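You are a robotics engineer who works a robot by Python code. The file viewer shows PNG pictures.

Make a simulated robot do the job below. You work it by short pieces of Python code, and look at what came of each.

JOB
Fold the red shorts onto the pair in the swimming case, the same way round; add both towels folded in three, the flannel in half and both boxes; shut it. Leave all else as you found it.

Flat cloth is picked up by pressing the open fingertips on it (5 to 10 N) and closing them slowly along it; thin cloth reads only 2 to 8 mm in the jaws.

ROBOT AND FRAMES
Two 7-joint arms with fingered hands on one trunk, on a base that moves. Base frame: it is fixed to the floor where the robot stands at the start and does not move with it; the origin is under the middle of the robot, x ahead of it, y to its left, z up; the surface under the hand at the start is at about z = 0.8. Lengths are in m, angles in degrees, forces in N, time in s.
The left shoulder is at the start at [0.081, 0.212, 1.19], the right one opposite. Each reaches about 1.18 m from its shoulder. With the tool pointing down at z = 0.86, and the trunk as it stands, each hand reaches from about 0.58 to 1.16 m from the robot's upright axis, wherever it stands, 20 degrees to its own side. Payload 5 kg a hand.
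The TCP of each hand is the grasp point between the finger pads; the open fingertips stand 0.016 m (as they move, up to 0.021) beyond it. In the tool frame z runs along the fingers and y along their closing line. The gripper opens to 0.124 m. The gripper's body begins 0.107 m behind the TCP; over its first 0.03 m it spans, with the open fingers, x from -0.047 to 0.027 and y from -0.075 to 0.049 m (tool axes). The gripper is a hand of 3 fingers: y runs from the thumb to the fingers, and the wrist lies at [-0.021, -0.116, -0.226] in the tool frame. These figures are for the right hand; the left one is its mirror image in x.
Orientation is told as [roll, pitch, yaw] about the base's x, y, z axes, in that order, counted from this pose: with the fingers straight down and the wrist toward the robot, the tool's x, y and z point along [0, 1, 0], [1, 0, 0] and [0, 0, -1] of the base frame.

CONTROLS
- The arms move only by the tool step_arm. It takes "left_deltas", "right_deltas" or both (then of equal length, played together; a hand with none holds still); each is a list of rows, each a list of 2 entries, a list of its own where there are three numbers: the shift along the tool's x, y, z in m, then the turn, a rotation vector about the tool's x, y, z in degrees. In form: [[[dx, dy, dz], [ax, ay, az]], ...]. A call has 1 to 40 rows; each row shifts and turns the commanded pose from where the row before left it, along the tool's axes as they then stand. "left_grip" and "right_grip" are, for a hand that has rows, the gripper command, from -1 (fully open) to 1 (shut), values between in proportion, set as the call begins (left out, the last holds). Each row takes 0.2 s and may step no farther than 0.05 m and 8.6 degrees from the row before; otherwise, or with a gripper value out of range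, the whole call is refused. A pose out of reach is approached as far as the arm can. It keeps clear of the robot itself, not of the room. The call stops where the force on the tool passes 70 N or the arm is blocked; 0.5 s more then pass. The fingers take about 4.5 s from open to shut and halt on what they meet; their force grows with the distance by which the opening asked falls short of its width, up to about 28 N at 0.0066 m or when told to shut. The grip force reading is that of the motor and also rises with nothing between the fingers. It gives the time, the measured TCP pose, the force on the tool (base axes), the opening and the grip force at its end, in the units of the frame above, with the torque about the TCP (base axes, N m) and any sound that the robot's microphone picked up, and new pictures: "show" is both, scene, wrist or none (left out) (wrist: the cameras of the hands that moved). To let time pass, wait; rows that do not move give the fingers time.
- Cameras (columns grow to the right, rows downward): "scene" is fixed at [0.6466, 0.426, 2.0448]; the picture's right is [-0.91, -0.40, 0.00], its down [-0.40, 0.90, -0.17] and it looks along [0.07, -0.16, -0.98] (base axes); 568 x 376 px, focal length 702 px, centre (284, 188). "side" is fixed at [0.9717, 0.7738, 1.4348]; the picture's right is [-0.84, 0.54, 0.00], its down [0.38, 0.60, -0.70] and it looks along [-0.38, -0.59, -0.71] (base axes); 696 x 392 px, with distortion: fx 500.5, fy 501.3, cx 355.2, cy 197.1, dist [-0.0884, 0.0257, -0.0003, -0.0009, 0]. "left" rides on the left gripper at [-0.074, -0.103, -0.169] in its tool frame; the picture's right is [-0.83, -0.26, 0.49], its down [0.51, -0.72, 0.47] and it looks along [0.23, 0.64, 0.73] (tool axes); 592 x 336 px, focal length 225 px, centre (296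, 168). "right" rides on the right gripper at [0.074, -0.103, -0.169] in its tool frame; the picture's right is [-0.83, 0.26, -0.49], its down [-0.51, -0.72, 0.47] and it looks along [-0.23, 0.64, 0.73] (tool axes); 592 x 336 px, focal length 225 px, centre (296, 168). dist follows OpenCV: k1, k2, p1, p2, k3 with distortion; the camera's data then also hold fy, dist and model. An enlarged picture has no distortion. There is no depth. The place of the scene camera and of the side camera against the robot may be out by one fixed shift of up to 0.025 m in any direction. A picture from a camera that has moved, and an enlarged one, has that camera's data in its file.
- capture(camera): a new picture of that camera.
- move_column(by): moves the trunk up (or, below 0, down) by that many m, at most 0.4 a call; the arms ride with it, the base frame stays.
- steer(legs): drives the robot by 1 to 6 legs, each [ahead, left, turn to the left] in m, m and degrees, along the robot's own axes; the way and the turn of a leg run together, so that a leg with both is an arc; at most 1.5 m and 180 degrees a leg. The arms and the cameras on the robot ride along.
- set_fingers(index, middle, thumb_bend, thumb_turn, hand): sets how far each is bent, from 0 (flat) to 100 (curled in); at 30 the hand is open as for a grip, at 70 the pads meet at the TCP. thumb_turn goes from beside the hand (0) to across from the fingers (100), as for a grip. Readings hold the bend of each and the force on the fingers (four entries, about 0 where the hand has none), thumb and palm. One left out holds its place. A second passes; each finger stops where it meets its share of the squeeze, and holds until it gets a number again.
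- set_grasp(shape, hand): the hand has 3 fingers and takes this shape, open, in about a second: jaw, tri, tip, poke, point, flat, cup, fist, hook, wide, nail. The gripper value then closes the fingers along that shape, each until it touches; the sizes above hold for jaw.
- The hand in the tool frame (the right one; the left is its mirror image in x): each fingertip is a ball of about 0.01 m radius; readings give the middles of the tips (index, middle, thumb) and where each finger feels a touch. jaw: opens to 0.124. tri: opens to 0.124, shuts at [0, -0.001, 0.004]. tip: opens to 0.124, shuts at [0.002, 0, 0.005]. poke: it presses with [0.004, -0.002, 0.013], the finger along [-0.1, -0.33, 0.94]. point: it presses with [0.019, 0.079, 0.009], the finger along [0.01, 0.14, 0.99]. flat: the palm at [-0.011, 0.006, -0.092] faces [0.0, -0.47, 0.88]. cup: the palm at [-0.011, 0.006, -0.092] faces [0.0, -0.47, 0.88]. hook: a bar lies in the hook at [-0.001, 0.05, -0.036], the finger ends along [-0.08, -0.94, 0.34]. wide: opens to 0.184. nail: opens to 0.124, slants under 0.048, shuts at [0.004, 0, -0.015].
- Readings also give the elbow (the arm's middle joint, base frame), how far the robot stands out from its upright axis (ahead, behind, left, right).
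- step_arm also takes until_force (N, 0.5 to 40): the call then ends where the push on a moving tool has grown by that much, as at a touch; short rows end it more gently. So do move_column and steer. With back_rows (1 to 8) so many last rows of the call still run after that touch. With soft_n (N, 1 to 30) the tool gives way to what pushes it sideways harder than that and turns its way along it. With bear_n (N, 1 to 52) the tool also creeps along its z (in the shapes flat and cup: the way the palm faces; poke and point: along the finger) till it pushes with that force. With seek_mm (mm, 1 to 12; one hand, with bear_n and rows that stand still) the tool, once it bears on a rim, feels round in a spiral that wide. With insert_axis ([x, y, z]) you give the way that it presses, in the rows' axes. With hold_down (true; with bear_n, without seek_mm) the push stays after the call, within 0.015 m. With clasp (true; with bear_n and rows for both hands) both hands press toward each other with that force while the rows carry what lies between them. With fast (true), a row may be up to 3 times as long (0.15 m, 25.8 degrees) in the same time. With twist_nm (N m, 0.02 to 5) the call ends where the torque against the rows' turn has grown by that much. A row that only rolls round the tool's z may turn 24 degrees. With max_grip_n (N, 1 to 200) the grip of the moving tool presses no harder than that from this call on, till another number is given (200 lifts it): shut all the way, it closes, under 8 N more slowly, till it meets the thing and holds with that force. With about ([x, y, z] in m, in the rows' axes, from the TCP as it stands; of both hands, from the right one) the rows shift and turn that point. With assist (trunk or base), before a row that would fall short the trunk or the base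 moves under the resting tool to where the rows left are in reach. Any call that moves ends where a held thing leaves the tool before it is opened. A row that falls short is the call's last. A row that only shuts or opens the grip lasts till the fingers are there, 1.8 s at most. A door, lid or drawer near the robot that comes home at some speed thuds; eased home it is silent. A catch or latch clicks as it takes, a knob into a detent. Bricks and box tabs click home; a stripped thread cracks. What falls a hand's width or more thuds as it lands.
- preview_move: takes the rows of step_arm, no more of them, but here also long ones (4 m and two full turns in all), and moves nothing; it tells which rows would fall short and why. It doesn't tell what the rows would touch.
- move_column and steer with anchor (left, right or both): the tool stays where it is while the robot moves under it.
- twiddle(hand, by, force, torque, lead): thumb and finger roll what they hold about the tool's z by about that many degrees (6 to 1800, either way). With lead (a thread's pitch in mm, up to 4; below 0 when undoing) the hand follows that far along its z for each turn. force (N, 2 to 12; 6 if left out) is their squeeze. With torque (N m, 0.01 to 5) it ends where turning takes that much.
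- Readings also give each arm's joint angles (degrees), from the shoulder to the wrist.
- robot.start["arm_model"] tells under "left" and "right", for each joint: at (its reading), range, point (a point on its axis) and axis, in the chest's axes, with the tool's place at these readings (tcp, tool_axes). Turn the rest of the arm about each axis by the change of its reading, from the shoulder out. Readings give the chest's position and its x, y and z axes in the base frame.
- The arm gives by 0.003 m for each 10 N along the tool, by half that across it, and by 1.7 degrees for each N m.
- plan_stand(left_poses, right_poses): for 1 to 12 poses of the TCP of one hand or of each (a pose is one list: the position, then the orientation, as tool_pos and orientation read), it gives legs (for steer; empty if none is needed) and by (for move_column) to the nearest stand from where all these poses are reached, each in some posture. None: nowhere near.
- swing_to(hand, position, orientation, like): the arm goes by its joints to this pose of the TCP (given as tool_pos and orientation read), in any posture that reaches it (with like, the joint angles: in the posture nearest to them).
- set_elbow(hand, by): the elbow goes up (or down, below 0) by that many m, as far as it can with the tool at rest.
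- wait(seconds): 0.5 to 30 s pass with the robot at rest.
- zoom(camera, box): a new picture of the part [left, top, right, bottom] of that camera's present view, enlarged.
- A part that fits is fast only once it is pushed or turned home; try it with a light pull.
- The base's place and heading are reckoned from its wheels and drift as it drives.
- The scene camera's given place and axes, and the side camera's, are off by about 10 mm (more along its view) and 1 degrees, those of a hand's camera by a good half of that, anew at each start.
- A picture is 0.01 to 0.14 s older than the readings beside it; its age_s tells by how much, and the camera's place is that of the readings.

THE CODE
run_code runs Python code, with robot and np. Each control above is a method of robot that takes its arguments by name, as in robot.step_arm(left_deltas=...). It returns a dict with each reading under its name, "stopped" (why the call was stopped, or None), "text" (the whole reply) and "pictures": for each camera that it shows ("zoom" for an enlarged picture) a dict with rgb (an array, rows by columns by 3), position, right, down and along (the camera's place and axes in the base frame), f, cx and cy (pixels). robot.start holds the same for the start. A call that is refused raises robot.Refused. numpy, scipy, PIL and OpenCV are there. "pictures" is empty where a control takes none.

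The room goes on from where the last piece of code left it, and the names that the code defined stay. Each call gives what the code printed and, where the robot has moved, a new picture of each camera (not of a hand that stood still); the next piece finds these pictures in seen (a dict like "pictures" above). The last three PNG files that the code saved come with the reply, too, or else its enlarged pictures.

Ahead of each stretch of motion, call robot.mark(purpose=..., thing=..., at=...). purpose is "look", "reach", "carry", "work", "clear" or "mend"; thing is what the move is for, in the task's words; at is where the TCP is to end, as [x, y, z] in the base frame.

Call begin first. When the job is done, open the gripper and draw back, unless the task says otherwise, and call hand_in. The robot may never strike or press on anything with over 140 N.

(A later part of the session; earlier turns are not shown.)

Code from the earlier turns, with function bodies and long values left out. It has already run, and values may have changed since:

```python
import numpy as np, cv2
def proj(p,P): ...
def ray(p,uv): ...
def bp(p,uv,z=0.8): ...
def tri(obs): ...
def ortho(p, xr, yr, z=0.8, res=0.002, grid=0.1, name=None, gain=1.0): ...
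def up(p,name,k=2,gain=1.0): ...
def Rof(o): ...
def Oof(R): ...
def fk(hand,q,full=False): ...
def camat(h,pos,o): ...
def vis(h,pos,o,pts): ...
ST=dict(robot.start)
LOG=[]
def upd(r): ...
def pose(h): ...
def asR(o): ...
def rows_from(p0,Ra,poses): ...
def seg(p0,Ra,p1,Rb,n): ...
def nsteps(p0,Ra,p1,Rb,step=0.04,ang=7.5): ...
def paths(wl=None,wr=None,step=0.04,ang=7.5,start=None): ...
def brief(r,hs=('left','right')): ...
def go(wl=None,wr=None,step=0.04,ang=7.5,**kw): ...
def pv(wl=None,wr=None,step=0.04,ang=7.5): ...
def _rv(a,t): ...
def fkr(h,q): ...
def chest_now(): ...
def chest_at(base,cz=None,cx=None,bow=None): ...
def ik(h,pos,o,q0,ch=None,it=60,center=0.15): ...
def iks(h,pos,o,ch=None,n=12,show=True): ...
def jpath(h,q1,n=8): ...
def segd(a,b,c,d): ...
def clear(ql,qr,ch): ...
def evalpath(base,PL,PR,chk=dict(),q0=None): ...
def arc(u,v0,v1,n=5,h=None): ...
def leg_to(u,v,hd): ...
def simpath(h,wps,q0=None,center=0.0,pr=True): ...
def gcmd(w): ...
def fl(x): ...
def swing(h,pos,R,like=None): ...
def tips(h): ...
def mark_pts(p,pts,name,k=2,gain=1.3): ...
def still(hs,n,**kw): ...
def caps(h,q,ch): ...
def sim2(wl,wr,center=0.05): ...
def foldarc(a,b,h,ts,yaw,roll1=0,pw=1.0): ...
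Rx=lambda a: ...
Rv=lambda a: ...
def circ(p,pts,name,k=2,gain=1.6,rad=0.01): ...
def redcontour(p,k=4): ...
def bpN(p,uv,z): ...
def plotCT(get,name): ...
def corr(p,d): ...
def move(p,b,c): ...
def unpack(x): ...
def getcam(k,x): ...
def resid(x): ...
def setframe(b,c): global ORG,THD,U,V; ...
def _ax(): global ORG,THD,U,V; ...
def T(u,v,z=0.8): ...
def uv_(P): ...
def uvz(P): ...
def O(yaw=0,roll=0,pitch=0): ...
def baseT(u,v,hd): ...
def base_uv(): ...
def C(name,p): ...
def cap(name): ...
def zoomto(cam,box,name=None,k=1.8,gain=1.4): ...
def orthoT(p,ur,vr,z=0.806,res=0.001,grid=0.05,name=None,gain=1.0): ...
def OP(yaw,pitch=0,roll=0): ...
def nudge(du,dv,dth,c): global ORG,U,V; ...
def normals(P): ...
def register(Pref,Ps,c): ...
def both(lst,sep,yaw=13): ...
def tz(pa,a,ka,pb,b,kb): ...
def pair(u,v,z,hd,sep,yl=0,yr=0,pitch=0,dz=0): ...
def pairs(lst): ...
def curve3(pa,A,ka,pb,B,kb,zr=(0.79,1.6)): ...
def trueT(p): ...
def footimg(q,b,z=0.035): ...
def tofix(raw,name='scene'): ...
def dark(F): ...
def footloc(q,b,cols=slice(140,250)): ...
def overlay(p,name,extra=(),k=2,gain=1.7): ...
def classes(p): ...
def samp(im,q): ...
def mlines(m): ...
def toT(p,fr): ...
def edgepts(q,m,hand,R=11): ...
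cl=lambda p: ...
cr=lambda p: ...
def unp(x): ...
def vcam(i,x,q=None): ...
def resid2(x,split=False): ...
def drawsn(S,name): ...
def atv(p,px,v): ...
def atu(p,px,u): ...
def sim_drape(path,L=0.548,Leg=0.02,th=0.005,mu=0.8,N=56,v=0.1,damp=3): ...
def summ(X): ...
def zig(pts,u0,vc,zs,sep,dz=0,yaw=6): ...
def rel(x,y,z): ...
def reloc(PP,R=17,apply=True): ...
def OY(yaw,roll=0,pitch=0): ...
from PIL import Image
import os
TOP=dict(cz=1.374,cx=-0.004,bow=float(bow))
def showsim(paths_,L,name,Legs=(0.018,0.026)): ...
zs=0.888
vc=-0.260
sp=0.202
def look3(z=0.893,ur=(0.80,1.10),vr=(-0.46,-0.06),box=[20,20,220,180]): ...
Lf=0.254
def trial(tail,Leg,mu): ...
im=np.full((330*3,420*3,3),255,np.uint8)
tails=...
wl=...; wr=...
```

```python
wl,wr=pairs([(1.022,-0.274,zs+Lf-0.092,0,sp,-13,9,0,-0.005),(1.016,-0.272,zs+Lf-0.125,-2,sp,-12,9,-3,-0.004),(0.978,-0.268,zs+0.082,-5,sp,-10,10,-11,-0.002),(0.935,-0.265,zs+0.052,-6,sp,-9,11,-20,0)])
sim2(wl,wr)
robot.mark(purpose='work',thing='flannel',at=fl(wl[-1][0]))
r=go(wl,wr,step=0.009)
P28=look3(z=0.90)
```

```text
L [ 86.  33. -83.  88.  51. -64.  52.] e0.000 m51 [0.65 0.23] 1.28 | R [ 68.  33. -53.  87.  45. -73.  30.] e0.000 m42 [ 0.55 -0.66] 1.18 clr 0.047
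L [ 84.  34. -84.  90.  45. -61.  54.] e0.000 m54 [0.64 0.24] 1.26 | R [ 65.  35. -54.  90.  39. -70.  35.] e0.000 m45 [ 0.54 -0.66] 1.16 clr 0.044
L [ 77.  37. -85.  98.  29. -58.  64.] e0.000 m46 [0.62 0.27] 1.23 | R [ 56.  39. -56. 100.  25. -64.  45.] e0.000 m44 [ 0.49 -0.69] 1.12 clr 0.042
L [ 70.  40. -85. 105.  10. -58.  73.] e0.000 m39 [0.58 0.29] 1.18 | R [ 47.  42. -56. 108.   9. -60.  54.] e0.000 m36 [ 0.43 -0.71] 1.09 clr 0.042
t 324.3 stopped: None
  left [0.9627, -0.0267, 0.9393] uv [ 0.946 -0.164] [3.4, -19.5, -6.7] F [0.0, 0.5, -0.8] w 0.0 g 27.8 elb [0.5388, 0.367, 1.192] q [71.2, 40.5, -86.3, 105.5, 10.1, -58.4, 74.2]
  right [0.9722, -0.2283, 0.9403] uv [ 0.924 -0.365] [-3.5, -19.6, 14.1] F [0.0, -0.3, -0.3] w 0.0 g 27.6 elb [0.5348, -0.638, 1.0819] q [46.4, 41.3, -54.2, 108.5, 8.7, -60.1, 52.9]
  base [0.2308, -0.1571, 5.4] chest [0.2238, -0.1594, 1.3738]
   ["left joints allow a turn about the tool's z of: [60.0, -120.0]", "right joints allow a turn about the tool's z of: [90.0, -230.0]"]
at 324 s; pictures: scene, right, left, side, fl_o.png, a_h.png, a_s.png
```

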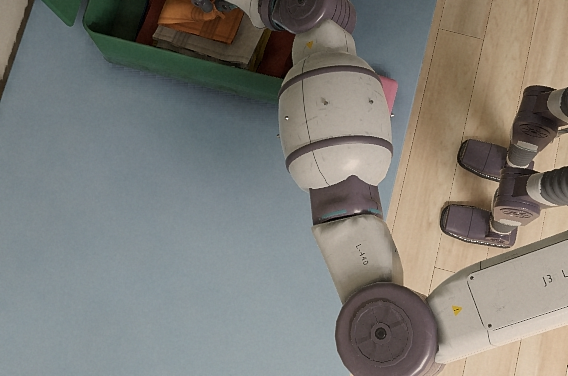

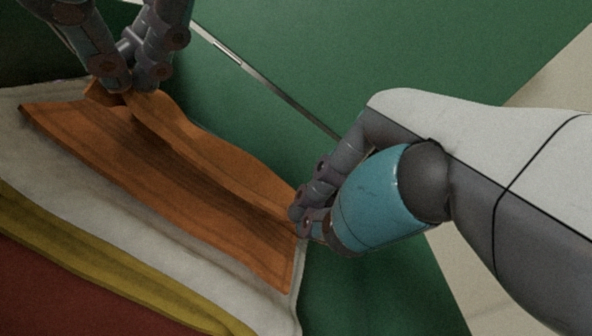

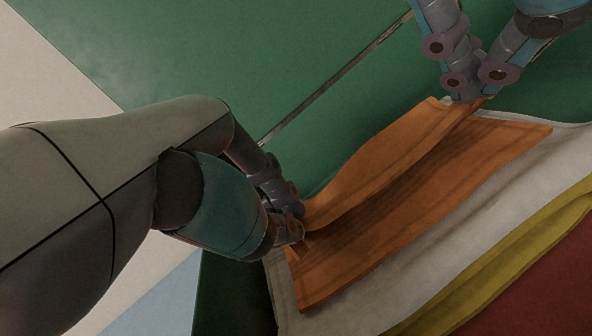

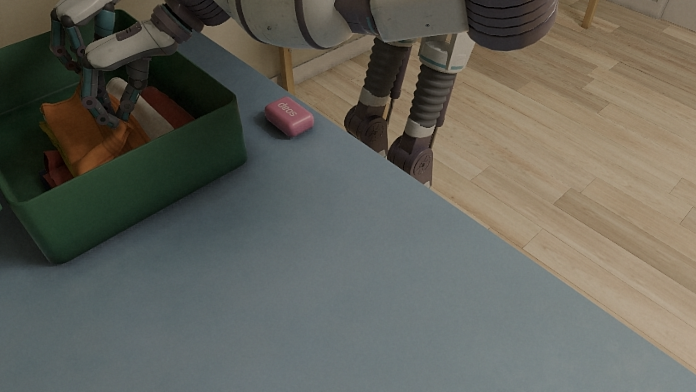

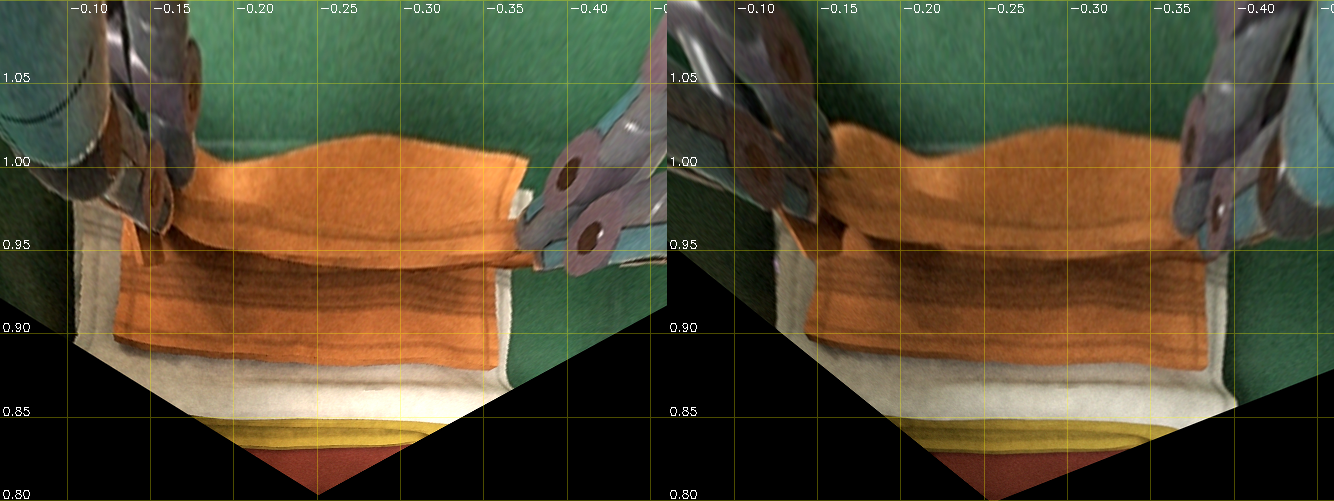

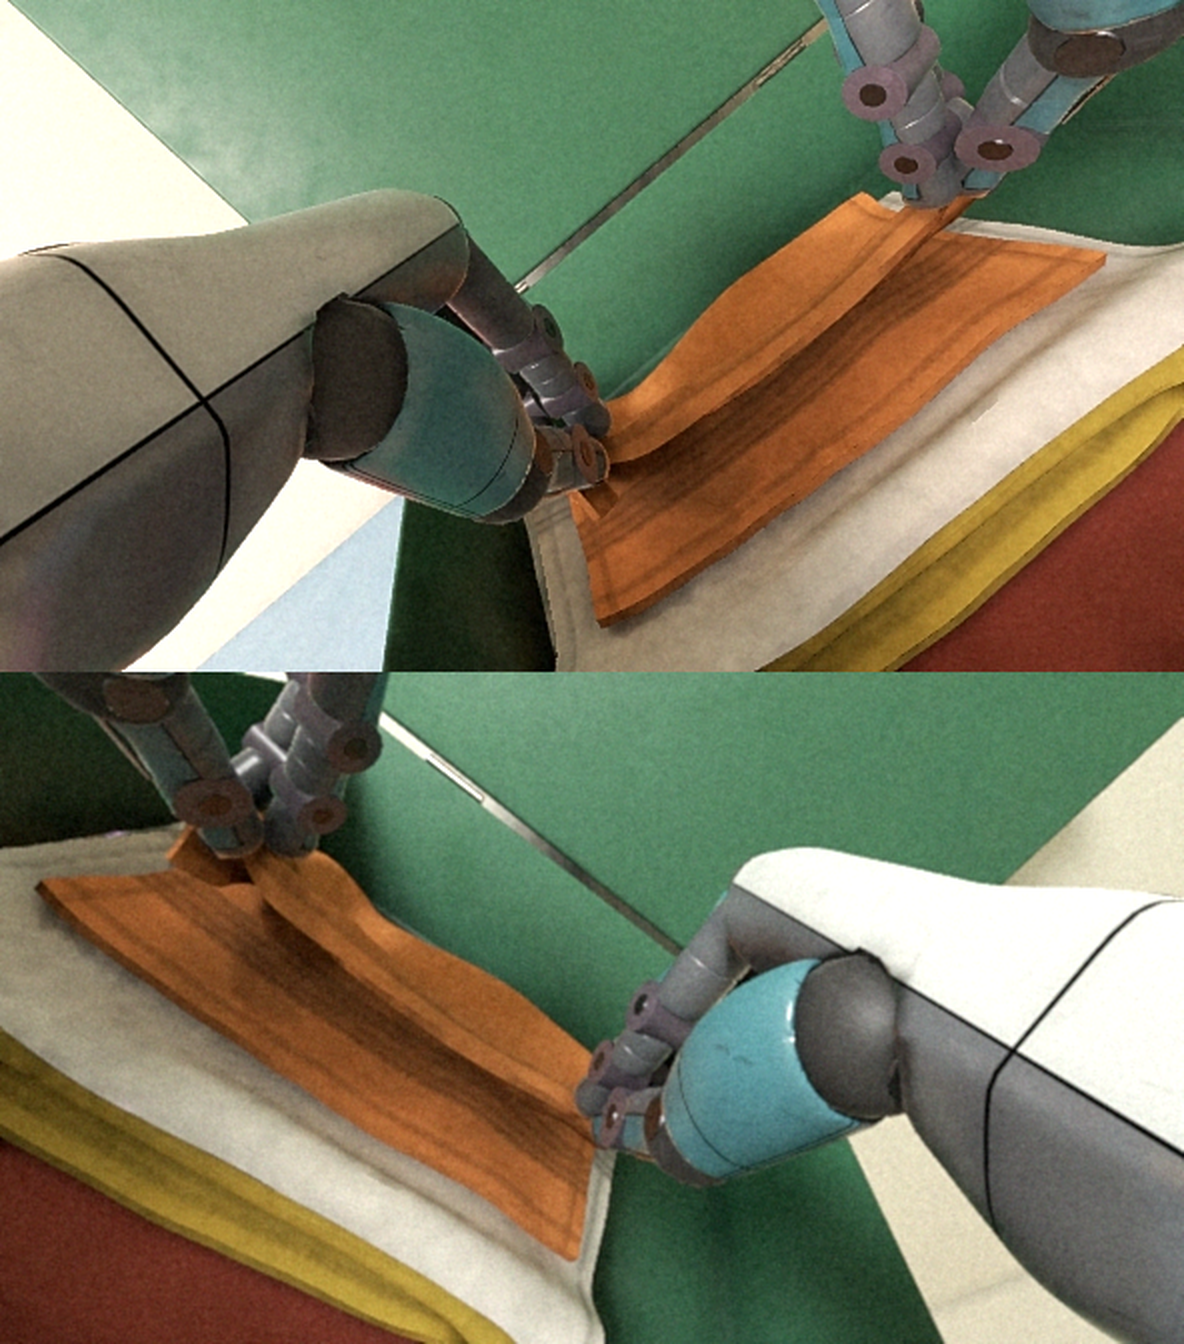

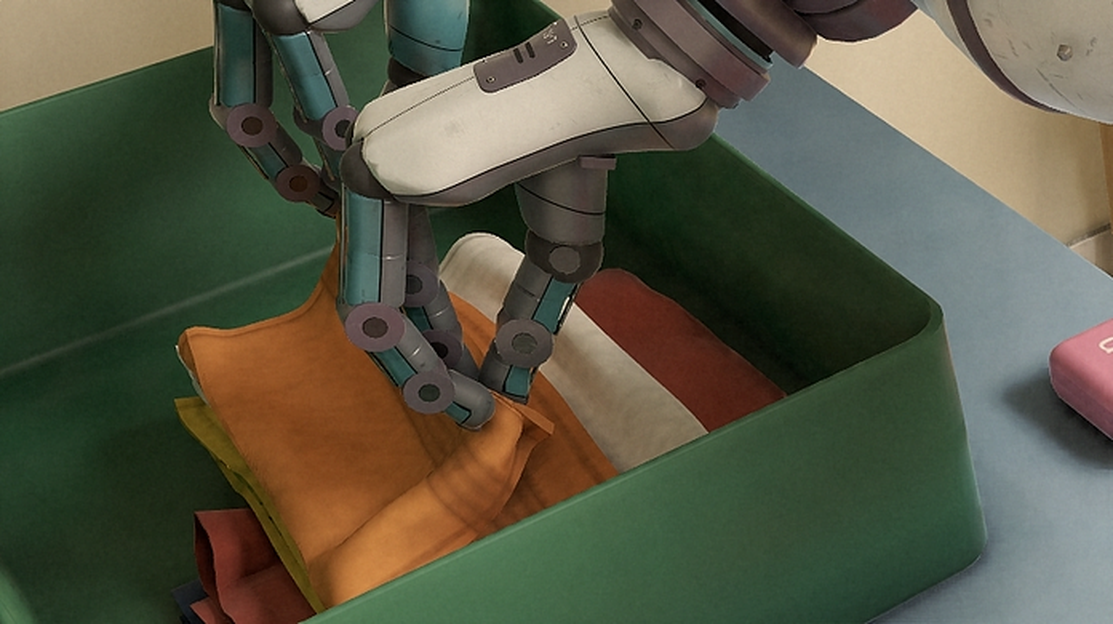

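```python
wl,wr=pairs([(0.908,-0.264,0.911,-5,sp,-10,10,-22,0.003)])
robot.mark(purpose='work',thing='flannel',at=fl(wl[-1][0]))
r=go(wl,wr,step=0.007)
wl2,wr2=pairs([(0.915,-0.264,1.02,-4,0.21,-10,10,-6,0.0)])
robot.mark(purpose='clear',thing='flannel',at=fl(wl2[-1][0]))
wl,wr=pairs([(0.907,-0.264,0.917,-5,sp,-10,10,-22,0.003)])
r=go(wl,wr,step=0.0009,left_grip=gcmd(0.03),right_grip=gcmd(0.03))
wl,wr=pairs([(0.905,-0.264,0.955,-5,sp,-10,10,-19,0.002)])
r=go(wl+wl2,wr+wr2,step=0.014)
P29=look3(z=0.888)
```

```text
t 326.2 stopped: None
  left [0.9336, -0.0299, 0.9144] uv [ 0.916 -0.163] [4.0, -21.6, -7.0] F [0.4, 0.2, -0.8] w 0.0 g 28.2 elb [0.522, 0.3711, 1.172] q [67.5, 41.3, -87.1, 108.2, 2.5, -59.6, 78.0]
  right [0.9484, -0.2326, 0.9078] uv [ 0.9   -0.365] [-4.6, -21.8, 14.6] F [0.1, 0.0, -0.1] w 0.0 g 27.8 elb [0.51, -0.647, 1.0679] q [41.9, 42.3, -55.0, 109.9, 1.3, -57.7, 56.7]
  base [0.2308, -0.1571, 5.4] chest [0.2237, -0.1595, 1.3738]
   ["left joints allow a turn about the tool's z of: [70.0, -90.0]", "right joints allow a turn about the tool's z of: [100.0, -260.0]"]
t 328.3 stopped: None
  left [0.9337, -0.0301, 0.9204] uv [ 0.916 -0.163] [4.0, -21.6, -7.0] F [-0.3, 0.2, -0.6] w 0.031 g 0.2 elb [0.5228, 0.3719, 1.174] q [67.8, 41.5, -86.9, 108.7, 3.1, -60.0, 77.6]
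  right [0.9467, -0.2315, 0.9142] uv [ 0.898 -0.364] [-4.0, -21.7, 14.9] F [-0.1, -0.3, -0.1] w 0.0297 g 0.0 elb [0.5099, -0.6491, 1.0711] q [42.2, 42.7, -54.8, 110.6, 2.5, -57.7, 56.3]
  base [0.2307, -0.1571, 5.4] chest [0.2235, -0.1594, 1.3738]
   ["left joints allow a turn about the tool's z of: [70.0, -110.0]", "right joints allow a turn about the tool's z of: [100.0, -260.0]"]
t 331.0 stopped: None
  left [0.9389, -0.0261, 1.0194] uv [ 0.922 -0.16 ] [1.2, -6.1, -5.4] F [0.1, 0.1, -0.4] w 0.031 g 0.0 elb [0.5612, 0.3741, 1.2541] q [81.0, 41.3, -84.3, 108.5, 36.3, -67.2, 64.5]
  right [0.957, -0.2355, 1.0191] uv [ 0.908 -0.37 ] [-0.8, -5.9, 14.6] F [-0.1, -0.2, 0.0] w 0.0297 g 0.0 elb [0.579, -0.6417, 1.135] q [56.8, 42.4, -52.5, 110.1, 32.7, -74.1, 44.7]
  base [0.2308, -0.1571, 5.4] chest [0.2239, -0.1594, 1.3735]
   ["left joints allow a turn about the tool's z of: [220.0, -120.0]", "right joints allow a turn about the tool's z of: [60.0, -210.0]"]
at 331 s; pictures: scene, right, left, side, fl_o.png, a_h.png, a_s.png
```

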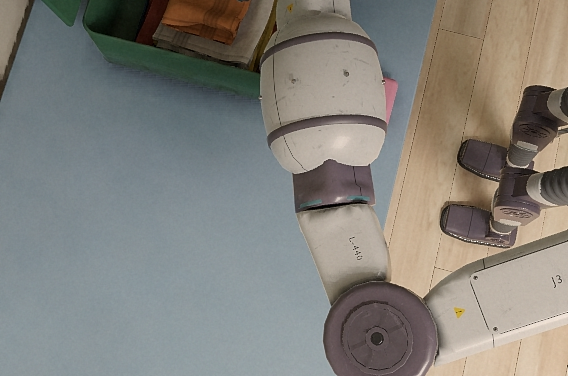

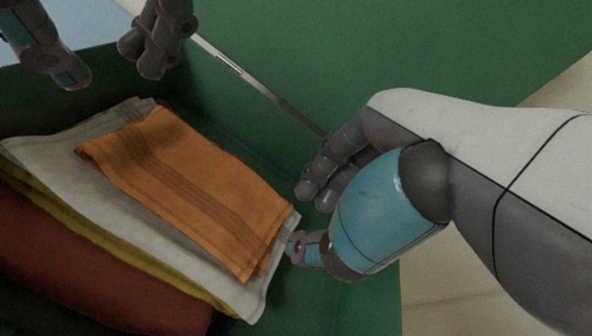

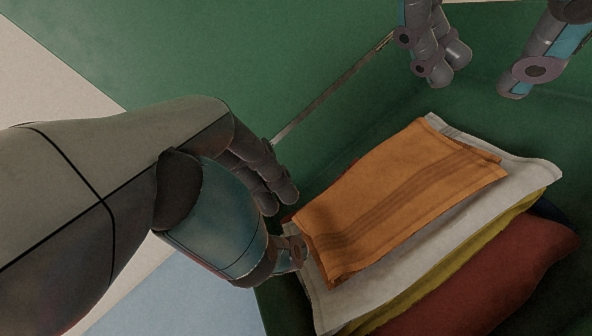

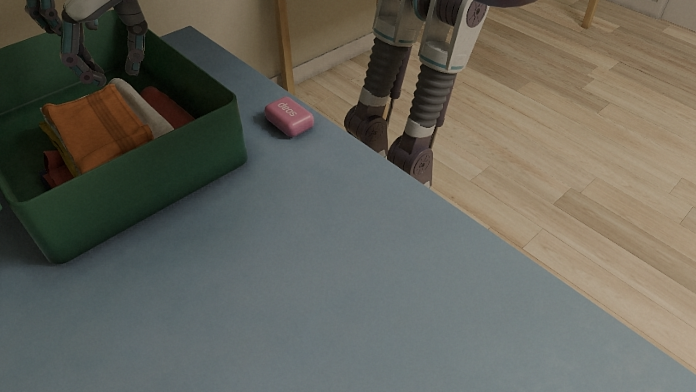

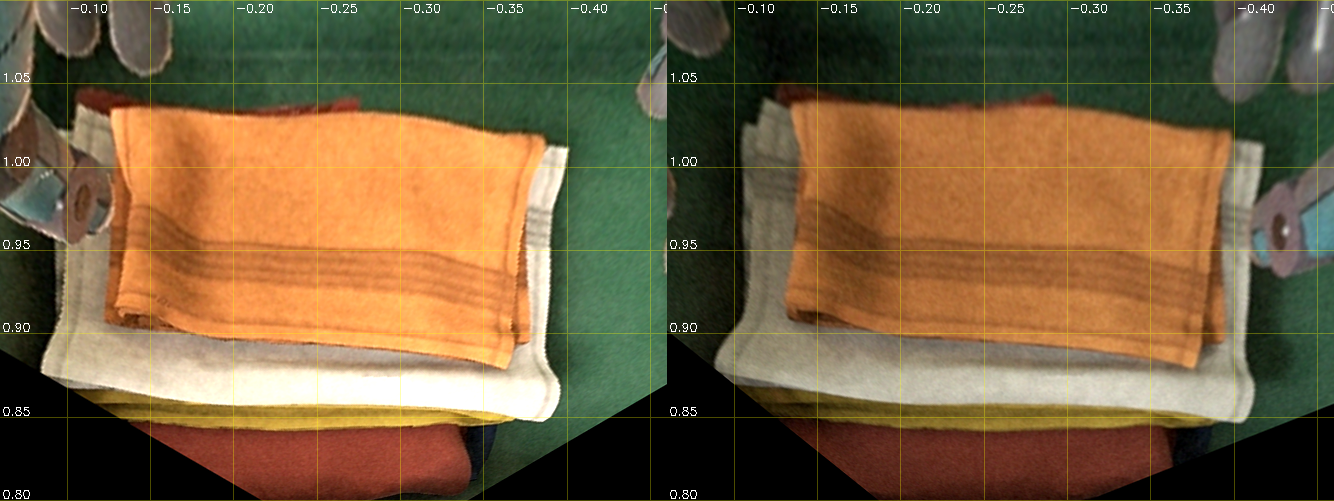

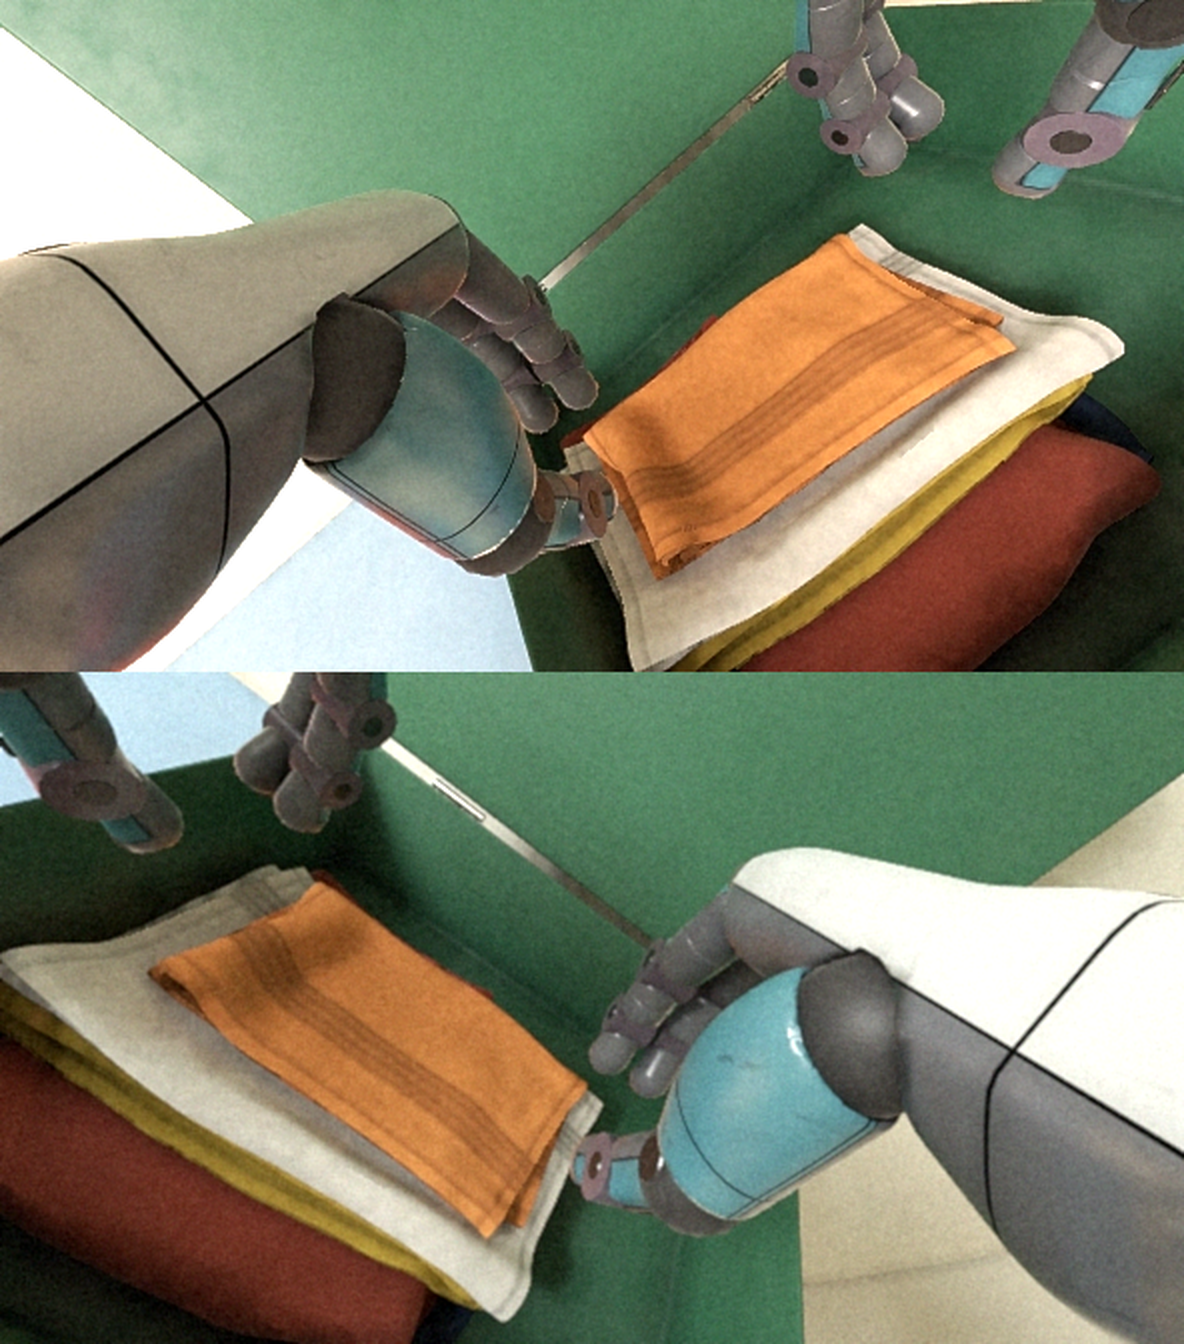

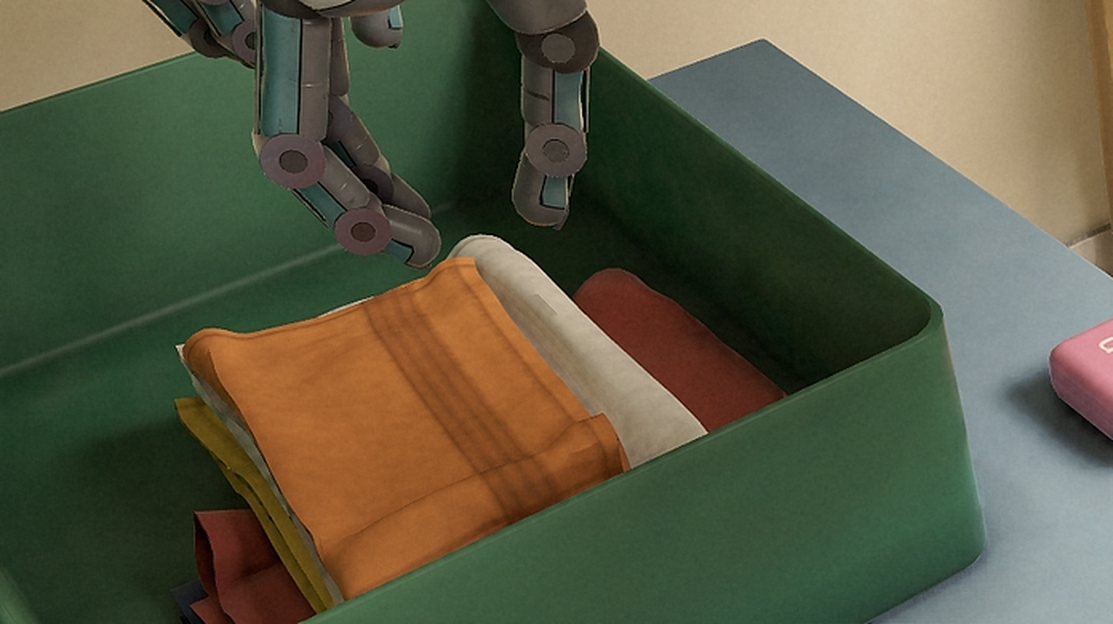

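```python
zoomto('right',[55,95,175,195],'/tmp/z1.png',k=2,gain=2.0)
zoomto('left',[280,205,400,305],'/tmp/z2.png',k=2,gain=1.8)
zoomto('scene',[140,0,260,70],'/tmp/z3.png',k=2,gain=1.6)
```

```text
at 331 s; pictures: z1.png, z2.png, z3.png
```

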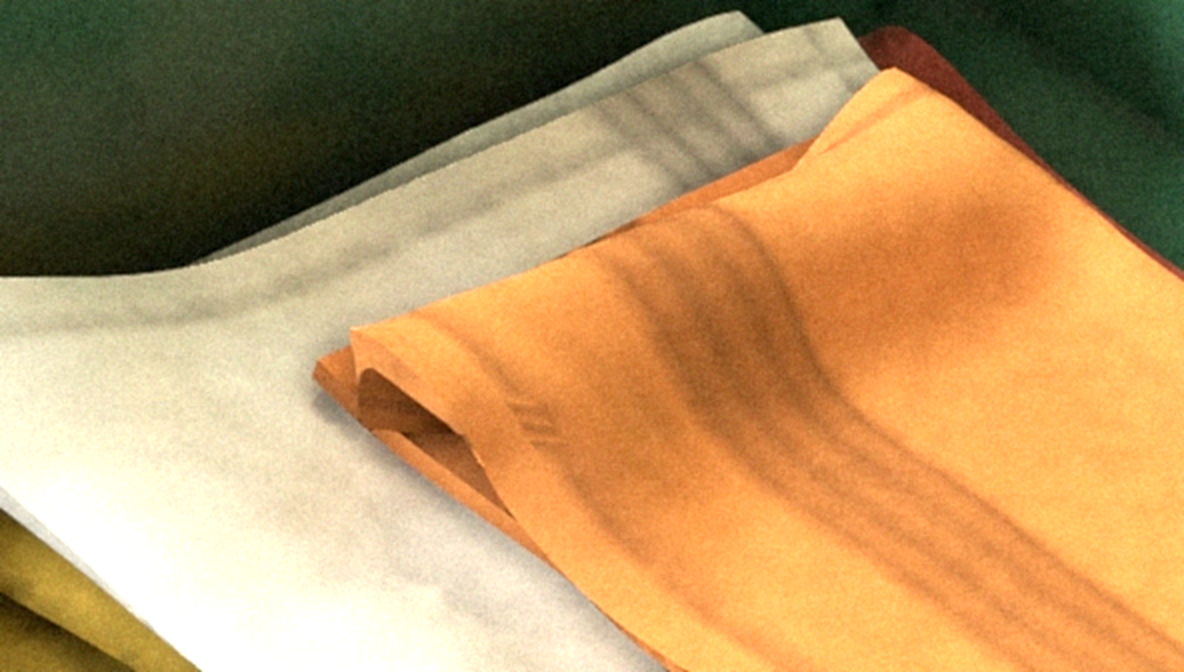

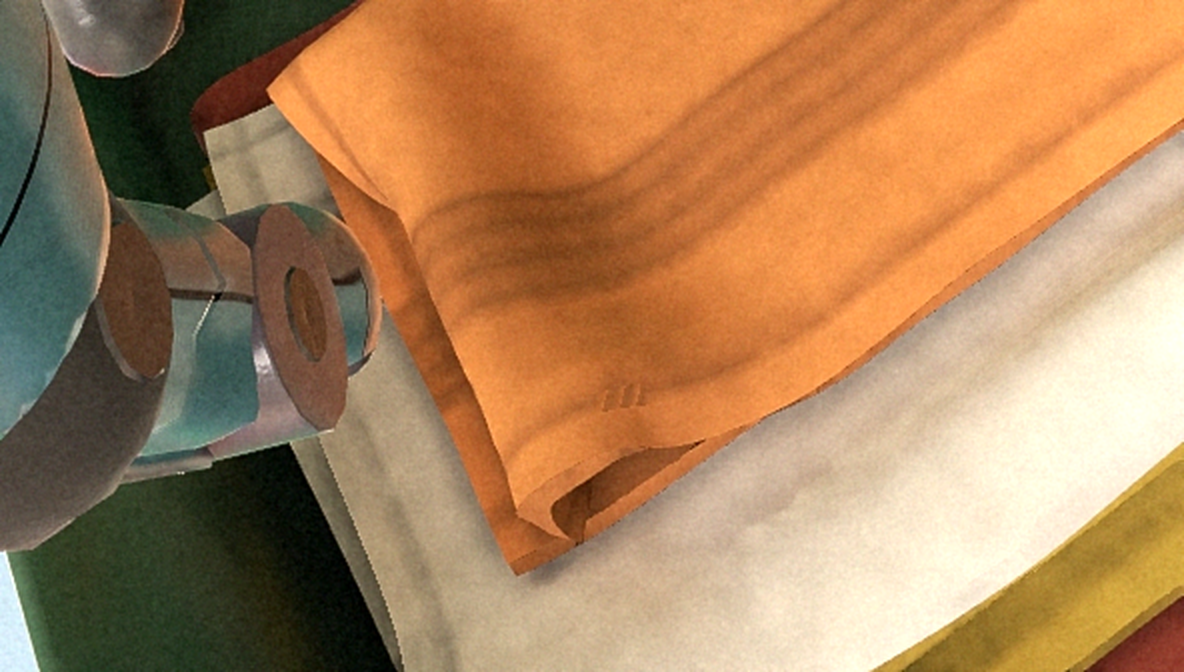

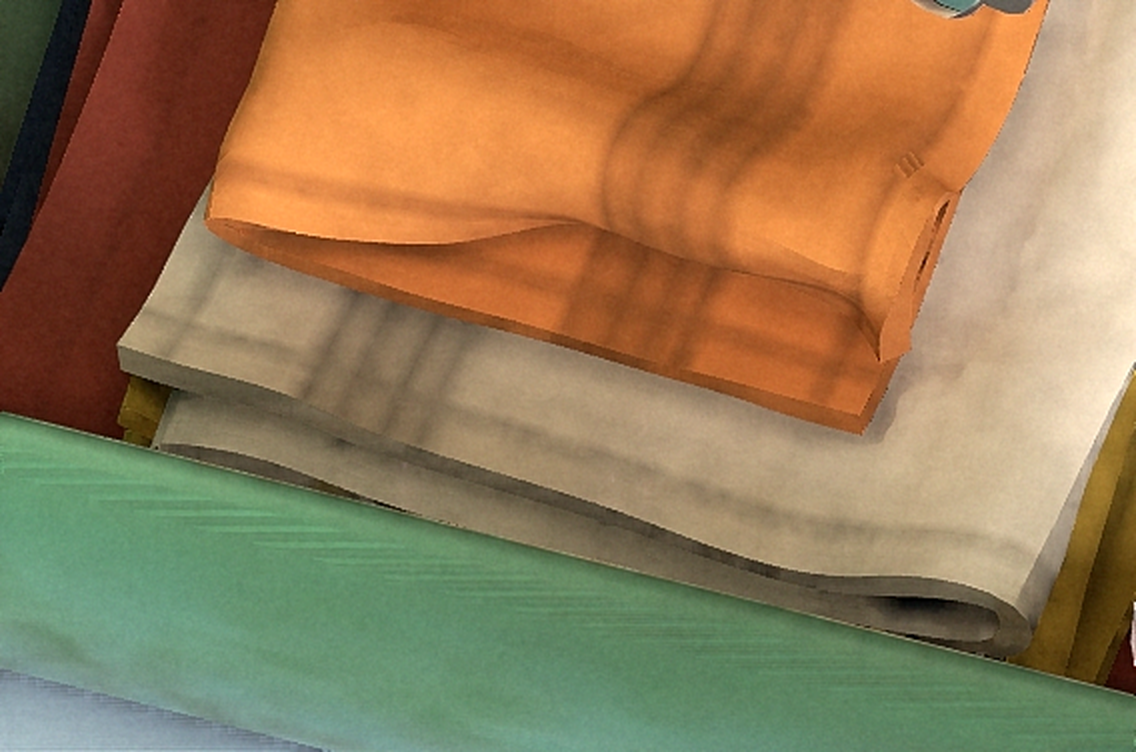

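```python
ZR_=zoomto('right',[55,95,175,195]); ZL_=zoomto('left',[280,205,400,305]); ZS_=zoomto('scene',[140,0,260,70])
print('lower corner',tz(ZL_,(515,575),2,ZS_,(863,434),2),tz(ZR_,(314,376),2,ZS_,(863,434),2))
for z in (0.88,):
    print('L lower corner',uvz(bp(ZL_,np.array([515,575])/2,z)),'top corner',uvz(bp(ZL_,np.array([578,542])/2,z+0.005)),'edge in tunnel',uvz(bp(ZL_,np.array([592,482])/2,z+0.005)))
    print('R lower corner',uvz(bp(ZR_,np.array([314,376])/2,z)),'top corner',uvz(bp(ZR_,np.array([362,428])/2,z+0.005)),'edge in tunnel',uvz(bp(ZR_,np.array([460,435])/2,z+0.005)))
orthoT(ZS_,(0.88,1.06),(-0.2,-0.08),z=0.89,res=0.0002,name='/tmp/o3.png',gain=1.6,grid=0.02)
```

```text
lower corner (array([ 0.905, -0.124,  0.893]), [0.0002, 0.0002]) (array([ 0.91 , -0.129,  0.881]), [0.0019, 0.0019])
L lower corner [ 0.91 -0.12  0.88] top corner [ 0.906 -0.135  0.885] edge in tunnel [ 0.912 -0.143  0.885]
R lower corner [ 0.912 -0.129  0.88 ] top corner [ 0.906 -0.143  0.885] edge in tunnel [ 0.914 -0.153  0.885]
at 331 s; pictures: o3.png
```

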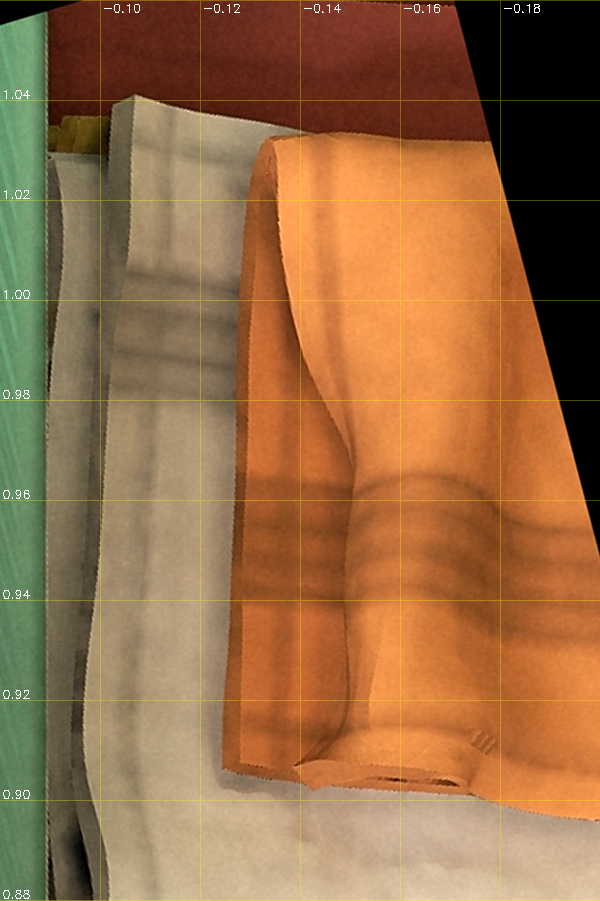

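```python
q0=(np.array(ST['left_joint angles']),np.array(ST['right_joint angles']))
print(base_uv())
PL=[(T(0.82,0.70,1.03),O(6)),(T(0.865,0.72,0.92),O(6)),(T(0.865,0.72,0.83),O(6))]
PR=[(T(0.60,-0.12,1.02),O(3)),(T(0.635,-0.11,0.92),O(3)),(T(0.635,-0.11,0.825),O(3))]
for b in [(0.2,0.0,0),(0.17,0.05,0),(0.15,0.08,0),(0.15,0.08,8),(0.12,0.1,5),(0.12,0.15,5)]:
    w,Q=evalpath(b,PL,PR,chk=TOP,q0=q0); print(b,w,np.round(Q[-1][0]),np.round(Q[-1][1]))
PL=[(T(0.85,0.0,1.06),O(-40)),(T(0.88,-0.3,1.06),O(-80)),(T(0.88,-0.475,1.0),O(-90)),(T(0.88,-0.475,0.835),O(-90))]
PR=[(T(1.04,-0.487,0.83),O(0)),(T(0.95,-0.7,1.1),O(0)),(T(0.85,-0.8,1.1),O(0)),(T(0.85,-0.8,1.1),O(0))]
for b in [(0.2,-0.2,0),(0.2,-0.3,0),(0.2,-0.3,-8),(0.2,-0.2,-15),(0.2,-0.35,-5),(0.2,-0.1,-25)]:
    w,Q=evalpath(b,PL,PR,chk=TOP,q0=q0); print(b,w,np.round(Q[-1][0]),np.round(Q[0][1]))
```

```text
[ 0.202 -0.181 -3.432]
(0.2, 0.0, 0) {'err': 0.096, 'marg': 0.0, 'clr': 0.293, 'elb': 1.157} [ 74.  87. -77.  89.  82. -41.  12.] [ 52.  54. -67. 144.  25. -98.  77.]
(0.17, 0.05, 0) {'err': 0.057, 'marg': 0.0, 'clr': 0.293, 'elb': 1.183} [ 75.  84. -77.  92.  75. -43.  20.] [ 48.  62. -59. 144.  29. -89.  72.]
(0.15, 0.08, 0) {'err': 0.021, 'marg': 0.0, 'clr': 0.293, 'elb': 1.201} [ 75.  81. -77.  92.  71. -45.  24.] [ 45.  65. -54. 144.  32. -84.  68.]
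(0.15, 0.08, 8) {'err': 0.076, 'marg': 0.0, 'clr': 0.293, 'elb': 1.255} [ 79.  69. -77.  88.  70. -49.  21.] [ 36.  76. -48. 144.  31. -80.  76.]
(0.12, 0.1, 5) {'err': 0.0, 'marg': 0.259, 'clr': 0.293, 'elb': 1.143} [ 65.  56. -75.  64.  70. -34.  14.] [ 30.  62. -57. 125.  14. -65.  70.]
(0.12, 0.15, 5) {'err': 0.0, 'marg': 1.439, 'clr': 0.293, 'elb': 1.173} [ 65.  56. -76.  70.  61. -35.  25.] [ 25.  67. -52. 125.  16. -59.  69.]
(0.2, -0.2, 0) {'err': 0.0, 'marg': 24.173, 'clr': 0.261, 'elb': 1.109} [ 70.   1. -80.  58.  85. -53. -44.] [ 55.  37. -54.  73.  37. -53.  34.]
(0.2, -0.3, 0) {'err': 0.0, 'marg': 34.985, 'clr': 0.261, 'elb': 1.094} [ 68.  13. -79.  69.  86. -54. -45.] [ 56.  30. -56.  75.  30. -58.  41.]
(0.2, -0.3, -8) {'err': 0.0, 'marg': 30.795, 'clr': 0.261, 'elb': 1.094} [ 67.  22. -78.  75.  85. -51. -40.] [ 60.  21. -59.  68.  30. -57.  37.]
(0.2, -0.2, -15) {'err': 0.0, 'marg': 23.53, 'clr': 0.261, 'elb': 1.11} [ 68.  20. -77.  71.  82. -49. -33.] [ 63.  18. -60.  60.  38. -51.  25.]
(0.2, -0.35, -5) {'err': 0.0, 'marg': 35.146, 'clr': 0.261, 'elb': 1.089} [ 67.  24. -77.  76.  87. -53. -44.] [ 59.  21. -59.  70.  27. -59.  41.]
(0.2, -0.1, -25) {'err': 0.0, 'marg': 17.441, 'clr': 0.261, 'elb': 1.141} [ 69.  21. -76.  67.  79. -47. -27.] [ 69.   8. -62.  42.  50. -45.   6.]
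at 331 s; pictures: none, as the robot has not moved
```

```python
PL=[(T(0.83,0.70,1.03),O(6)),(T(0.865,0.72,0.92),O(6)),(T(0.865,0.72,0.83),O(6))]
PR=[(T(0.63,-0.12,1.03),O(3)),(T(0.635,-0.11,0.92),O(3)),(T(0.635,-0.11,0.825),O(3))]
for b in [(0.08,0.12,0),(0.08,0.18,0),(0.05,0.18,0),(0.05,0.18,-6),(0.1,0.22,0),(0.1,0.25,-4),(0.02,0.22,0),(0.05,0.25,-3)]:
    w,Q=evalpath(b,PL,PR,chk=TOP,q0=q0); print(b,w,np.round(Q[-1][0]),np.round(Q[0][1]),np.round(Q[-1][1]))
# alternative: soap from the present stand
for h in('left','right'):
    for pt in (0,15,30):
        s=ik(h,T(0.635,-0.11,0.825),OP(3,pt),ST[h+'_joint angles']); print(h,pt,np.round(s['q']),round(s['err'],3),round(s['marg']))
```

```text
(0.08, 0.12, 0) {'err': 0.0, 'marg': 11.678, 'clr': 0.293, 'elb': 1.128} [ 65.  58. -74.  62.  70. -33.  16.] [ 50.  64. -51. 132.  40. -77.  58.] [ 38.  57. -60. 118.  20. -62.  62.]
(0.08, 0.18, 0) {'err': 0.0, 'marg': 13.321, 'clr': 0.293, 'elb': 1.153} [ 65.  57. -75.  69.  60. -35.  29.] [ 45.  71. -46. 131.  44. -70.  54.] [ 33.  62. -55. 117.  23. -56.  58.]
(0.05, 0.18, 0) {'err': 0.0, 'marg': 17.37, 'clr': 0.293, 'elb': 1.145} [ 66.  53. -74.  63.  63. -36.  24.] [ 48.  68. -47. 127.  45. -70.  52.] [ 36.  60. -55. 113.  25. -56.  56.]
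(0.05, 0.18, -6) {'err': 0.0, 'marg': 20.428, 'clr': 0.293, 'elb': 1.122} [ 63.  62. -75.  67.  63. -33.  29.] [ 54.  60. -52. 124.  44. -73.  48.] [ 42.  54. -59. 111.  27. -57.  50.]
(0.1, 0.22, 0) {'err': 0.0, 'marg': 12.439, 'clr': 0.293, 'elb': 1.18} [ 64.  59. -76.  77.  52. -38.  39.] [ 40.  79. -43. 132.  46. -63.  53.] [ 29.  67. -52. 118.  24. -51.  58.]
(0.1, 0.25, -4) {'err': 0.0, 'marg': 15.907, 'clr': 0.293, 'elb': 1.17} [ 62.  63. -76.  82.  48. -38.  47.] [ 43.  76. -44. 128.  49. -63.  47.] [ 32.  65. -52. 115.  28. -50.  51.]
(0.02, 0.22, 0) {'err': 0.0, 'marg': 23.124, 'clr': 0.293, 'elb': 1.152} [ 67.  49. -74.  60.  60. -37.  26.] [ 48.  70. -46. 121.  48. -66.  46.] [ 37.  61. -53. 108.  30. -52.  50.]
(0.05, 0.25, -3) {'err': 0.0, 'marg': 21.995, 'clr': 0.293, 'elb': 1.157} [ 65.  56. -75.  72.  53. -38.  39.] [ 47.  71. -46. 122.  50. -64.  43.] [ 36.  62. -53. 109.  32. -50.  47.]
left 0 [ 43.  47. -80. 131.   4. -88.  88.] 0.0 13
left 15 [ 56.  47. -86. 127.  28. -85.  88.] 0.0 17
left 30 [ 64.  46. -89. 120.  49. -82.  83.] 0.0 24
right 0 [ 31.  21. -69. 121.  -5. -92.  64.] 0.0 23
right 15 [ 52.  24. -81. 116.  24. -92.  78.] 0.0 23
right 30 [ 63.  23. -88. 109.  48. -87.  80.] 0.0 28
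at 331 s; pictures: none, as the robot has not moved
```

```python
b=tuple(base_uv())
PL=[(T(0.85,0.45,1.03),O(10)),(T(0.83,0.68,1.0),O(6)),(T(0.865,0.72,0.83),O(6)),(T(0.85,0.5,1.0),O(-10)),(T(0.85,0.0,1.06),O(-40)),(T(0.88,-0.3,1.06),O(-80)),(T(0.88,-0.475,1.0),O(-90)),(T(0.88,-0.475,0.835),O(-90))]
PR=[(T(0.85,-0.8,1.1),O(0))]*len(PL)
for chk in [TOP,dict(cz=1.302,cx=0.037,bow=20),dict()]:
    ch=chest_at(baseT(*b),**chk); q=q0[0]
    print(chk)
    for p,R in PL:
        s=ik('left',p,R,q,ch); q=s['q']; print('  ',uvz(p),np.round(q),round(s['err'],3),round(s['marg']),uvz(s['elbow']))
for r in LOG[:30:4]: print(r.get('chest position'),r.get('robot x, y, heading'),np.round(np.degrees(np.arcsin(-np.array(r['chest axes'])[0][2])),1),r.get('trunk travel left (down, up)'))
```

```text
{'cz': 1.374, 'cx': -0.004, 'bow': 9.22430971666361}
   [0.85 0.45 1.03] [ 69.  89. -73.  97.  69. -44.  32.] 0.0 47 [0.304 0.503 1.357]
   [0.83 0.68 1.  ] [ 59.  85. -64.  61. 108. -41. -24.] 0.0 56 [0.328 0.498 1.332]
   [0.865 0.72  0.83 ] [ 60.  54. -32.   9.  96. -48. -60.] 0.003 7 [0.499 0.392 1.207]
   [0.85 0.5  1.  ] [ 26.  84. -28.  83.  95. -42. -16.] 0.0 61 [0.308 0.5   1.317]
   [0.85 0.   1.06] [ 54.  56. -44. 115.  64. -68.  11.] 0.0 29 [0.473 0.399 1.186]
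   [ 0.88 -0.3   1.06] [ 74.  26. -64.  92.  79. -69. -19.] 0.0 46 [0.649 0.184 1.194]
   [ 0.88  -0.475  1.   ] [ 76.   6. -72.  72.  80. -64. -30.] 0.0 29 [0.675 0.02  1.192]
   [ 0.88  -0.475  0.835] [ 66.   2. -72.  59.  77. -56. -42.] 0.0 25 [ 0.635 -0.009  1.117]
{'cz': 1.302, 'cx': 0.037, 'bow': 20}
   [0.85 0.45 1.03] [ 81.  95. -68. 103.  74. -49.  29.] 0.0 41 [0.296 0.506 1.312]
   [0.83 0.68 1.  ] [ 78.  92. -69.  69. 108. -44. -20.] 0.0 55 [0.317 0.505 1.299]
   [0.865 0.72  0.83 ] [ 55.  74. -45.  43. 111. -42. -39.] 0.0 41 [0.409 0.471 1.179]
   [0.85 0.5  1.  ] [ 53.  95. -47.  90. 104. -41. -15.] 0.0 52 [0.309 0.504 1.324]
   [0.85 0.   1.06] [ 73.  62. -47. 122.  71. -71.  16.] 0.0 22 [0.508 0.423 1.166]
   [ 0.88 -0.3   1.06] [ 91.  29. -66. 100.  83. -70. -11.] 0.0 44 [0.698 0.204 1.168]
   [ 0.88  -0.475  1.   ] [ 92.   9. -73.  82.  82. -65. -20.] 0.0 32 [0.73  0.043 1.157]
   [ 0.88  -0.475  0.835] [ 80.   8. -75.  75.  76. -58. -29.] 0.0 31 [0.692 0.031 1.067]
{}
   [0.85 0.45 1.03] [ 93.  99. -59. 106.  80. -59.  25.] 0.0 38 [0.293 0.504 1.228]
   [0.83 0.68 1.  ] [ 94.  97. -63.  73. 103. -55. -17.] 0.0 50 [0.31  0.504 1.216]
   [0.865 0.72  0.83 ] [ 78.  86. -63.  56. 116. -43. -32.] 0.0 48 [0.385 0.496 1.158]
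   [0.85 0.5  1.  ] [ 86.  99. -57.  94. 103. -52. -13.] 0.0 48 [0.298 0.503 1.233]
   [0.85 0.   1.06] [101.  66. -54. 125.  81. -75.  20.] 0.0 19 [0.54  0.435 1.135]
   [ 0.88 -0.3   1.06] [111.  30. -66. 103.  90. -73.  -5.] 0.0 41 [0.737 0.209 1.135]
   [ 0.88  -0.475  1.   ] [110.  10. -72.  87.  87. -69. -14.] 0.0 33 [0.77  0.049 1.116]
   [ 0.88  -0.475  0.835] [ 98.  11. -75.  85.  78. -62. -19.] 0.0 34 [0.743 0.052 1.017]
[0.0639, 0.0001, 1.2017] [-0.0011, 0.0016, 0.1] 30.6 [-0.385, 0.179]
[0.2007, 0.1747, 1.3038] [0.1748, 0.1529, 40.5] 21.6 [-0.485, 0.079]
[0.1997, 0.1736, 1.3035] [0.1749, 0.1529, 40.5] 21.6 [-0.485, 0.078]
[0.2008, 0.1749, 1.3031] [0.1748, 0.1529, 40.5] 21.7 [-0.485, 0.078]
[0.2008, 0.1747, 1.3038] [0.1749, 0.1529, 40.5] 21.6 [-0.485, 0.078]
[0.2265, 0.0636, 1.3031] [0.1942, 0.0533, 11.0] 21.6 [-0.485, 0.079]
[0.228, 0.0641, 1.303] [0.1942, 0.0533, 11.0] 21.7 [-0.485, 0.079]
[0.2289, 0.0636, 1.3022] [0.1942, 0.0532, 11.0] 21.8 [-0.484, 0.079]
at 331 s; pictures: none, as the robot has not moved
```

```python
wl=[(T(0.90,0.12,1.06),O(-4)),(T(0.82,0.60,1.04),O(8))]
wr=[(T(0.78,-0.25,1.03),O(4)),(T(0.625,-0.118,0.97),O(2))]
sim2(wl,wr); pv(wl,wr,step=0.045)
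robot.mark(purpose='reach',thing='box (soap)',at=fl(T(0.635,-0.11,0.826)))
r=go(wl,wr,step=0.045,ang=5,left_grip=gcmd(0.095),right_grip=gcmd(0.092))
P30={h:cap(h) for h in('left','right')}
SO_S=zoomto('side',[250,80,330,150]); SO_C=zoomto('scene',[325,55,425,145])
a=[]
for i,(p,g) in enumerate([(P30['right'],1.5),(SO_S,1.4),(SO_C,1.2)]):
    orthoT(p,(0.56,0.72),(-0.20,-0.02),z=0.835,res=0.0004,name='/tmp/t%d.png'%i,gain=g,grid=0.02); a.append(np.array(Image.open('/tmp/t%d.png'%i).convert('RGB'))); os.remove('/tmp/t%d.png'%i)
Image.fromarray(np.hstack(a)).save('/tmp/so_o.png')
up(SO_S,'/tmp/z1.png',1.5,1.4)
overlay(P30['left'],'/tmp/ov1.png',gain=1.3)
```

```text
L [ 81.  68. -79. 112.  54. -61.  50.] e0.000 m32 [0.46 0.45] 1.31 | R [ 58.  36. -59. 125.  30. -94.  60.] e0.000 m19 [ 0.5  -0.67] 1.11 clr 0.217
L [ 73.  91. -78.  79.  94. -40.  -1.] e0.000 m56 [0.28 0.5 ] 1.37 | R [  54.   22.  -78.  133.   14. -109.   79.] e0.000 m6 [ 0.52 -0.56] 1.05 clr 0.254
18 rows: every row is in reach
left fingertips at the last pose, as now bent (base frame): [[0.745, 0.708, 1.034], [0.739, 0.73, 1.034], [0.694, 0.701, 1.036]]
right fingertips at the last pose, as now bent (base frame): [[0.661, -0.019, 0.965], [0.666, -0.042, 0.965], [0.613, -0.036, 0.966]]
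t 335.8 stopped: None
  left [0.7189, 0.7096, 1.038] uv [0.818 0.601] [0.1, -0.2, 17.0] F [-0.1, 0.4, -0.4] w 0.095 g 0.0 elb [0.203, 0.5321, 1.367] q [73.4, 91.5, -78.5, 79.6, 93.7, -38.9, -0.7]
  right [0.6384, -0.032, 0.9697] uv [ 0.624 -0.12 ] [0.0, 0.3, 11.2] F [-0.1, -0.2, -0.3] w 0.0924 g 0.1 elb [0.5729, -0.48, 1.0219] q [48.3, 21.1, -72.2, 133.0, 10.4, -109.9, 72.7]
  base [0.2307, -0.1571, 5.4] chest [0.2236, -0.1597, 1.3737]
   ["left joints allow a turn about the tool's z of: [90.0, -180.0]", "right joints allow a turn about the tool's z of: [10.0, -270.0]"]
at 336 s; pictures: scene, right, left, side, so_o.png, z1.png, ov1.png
```

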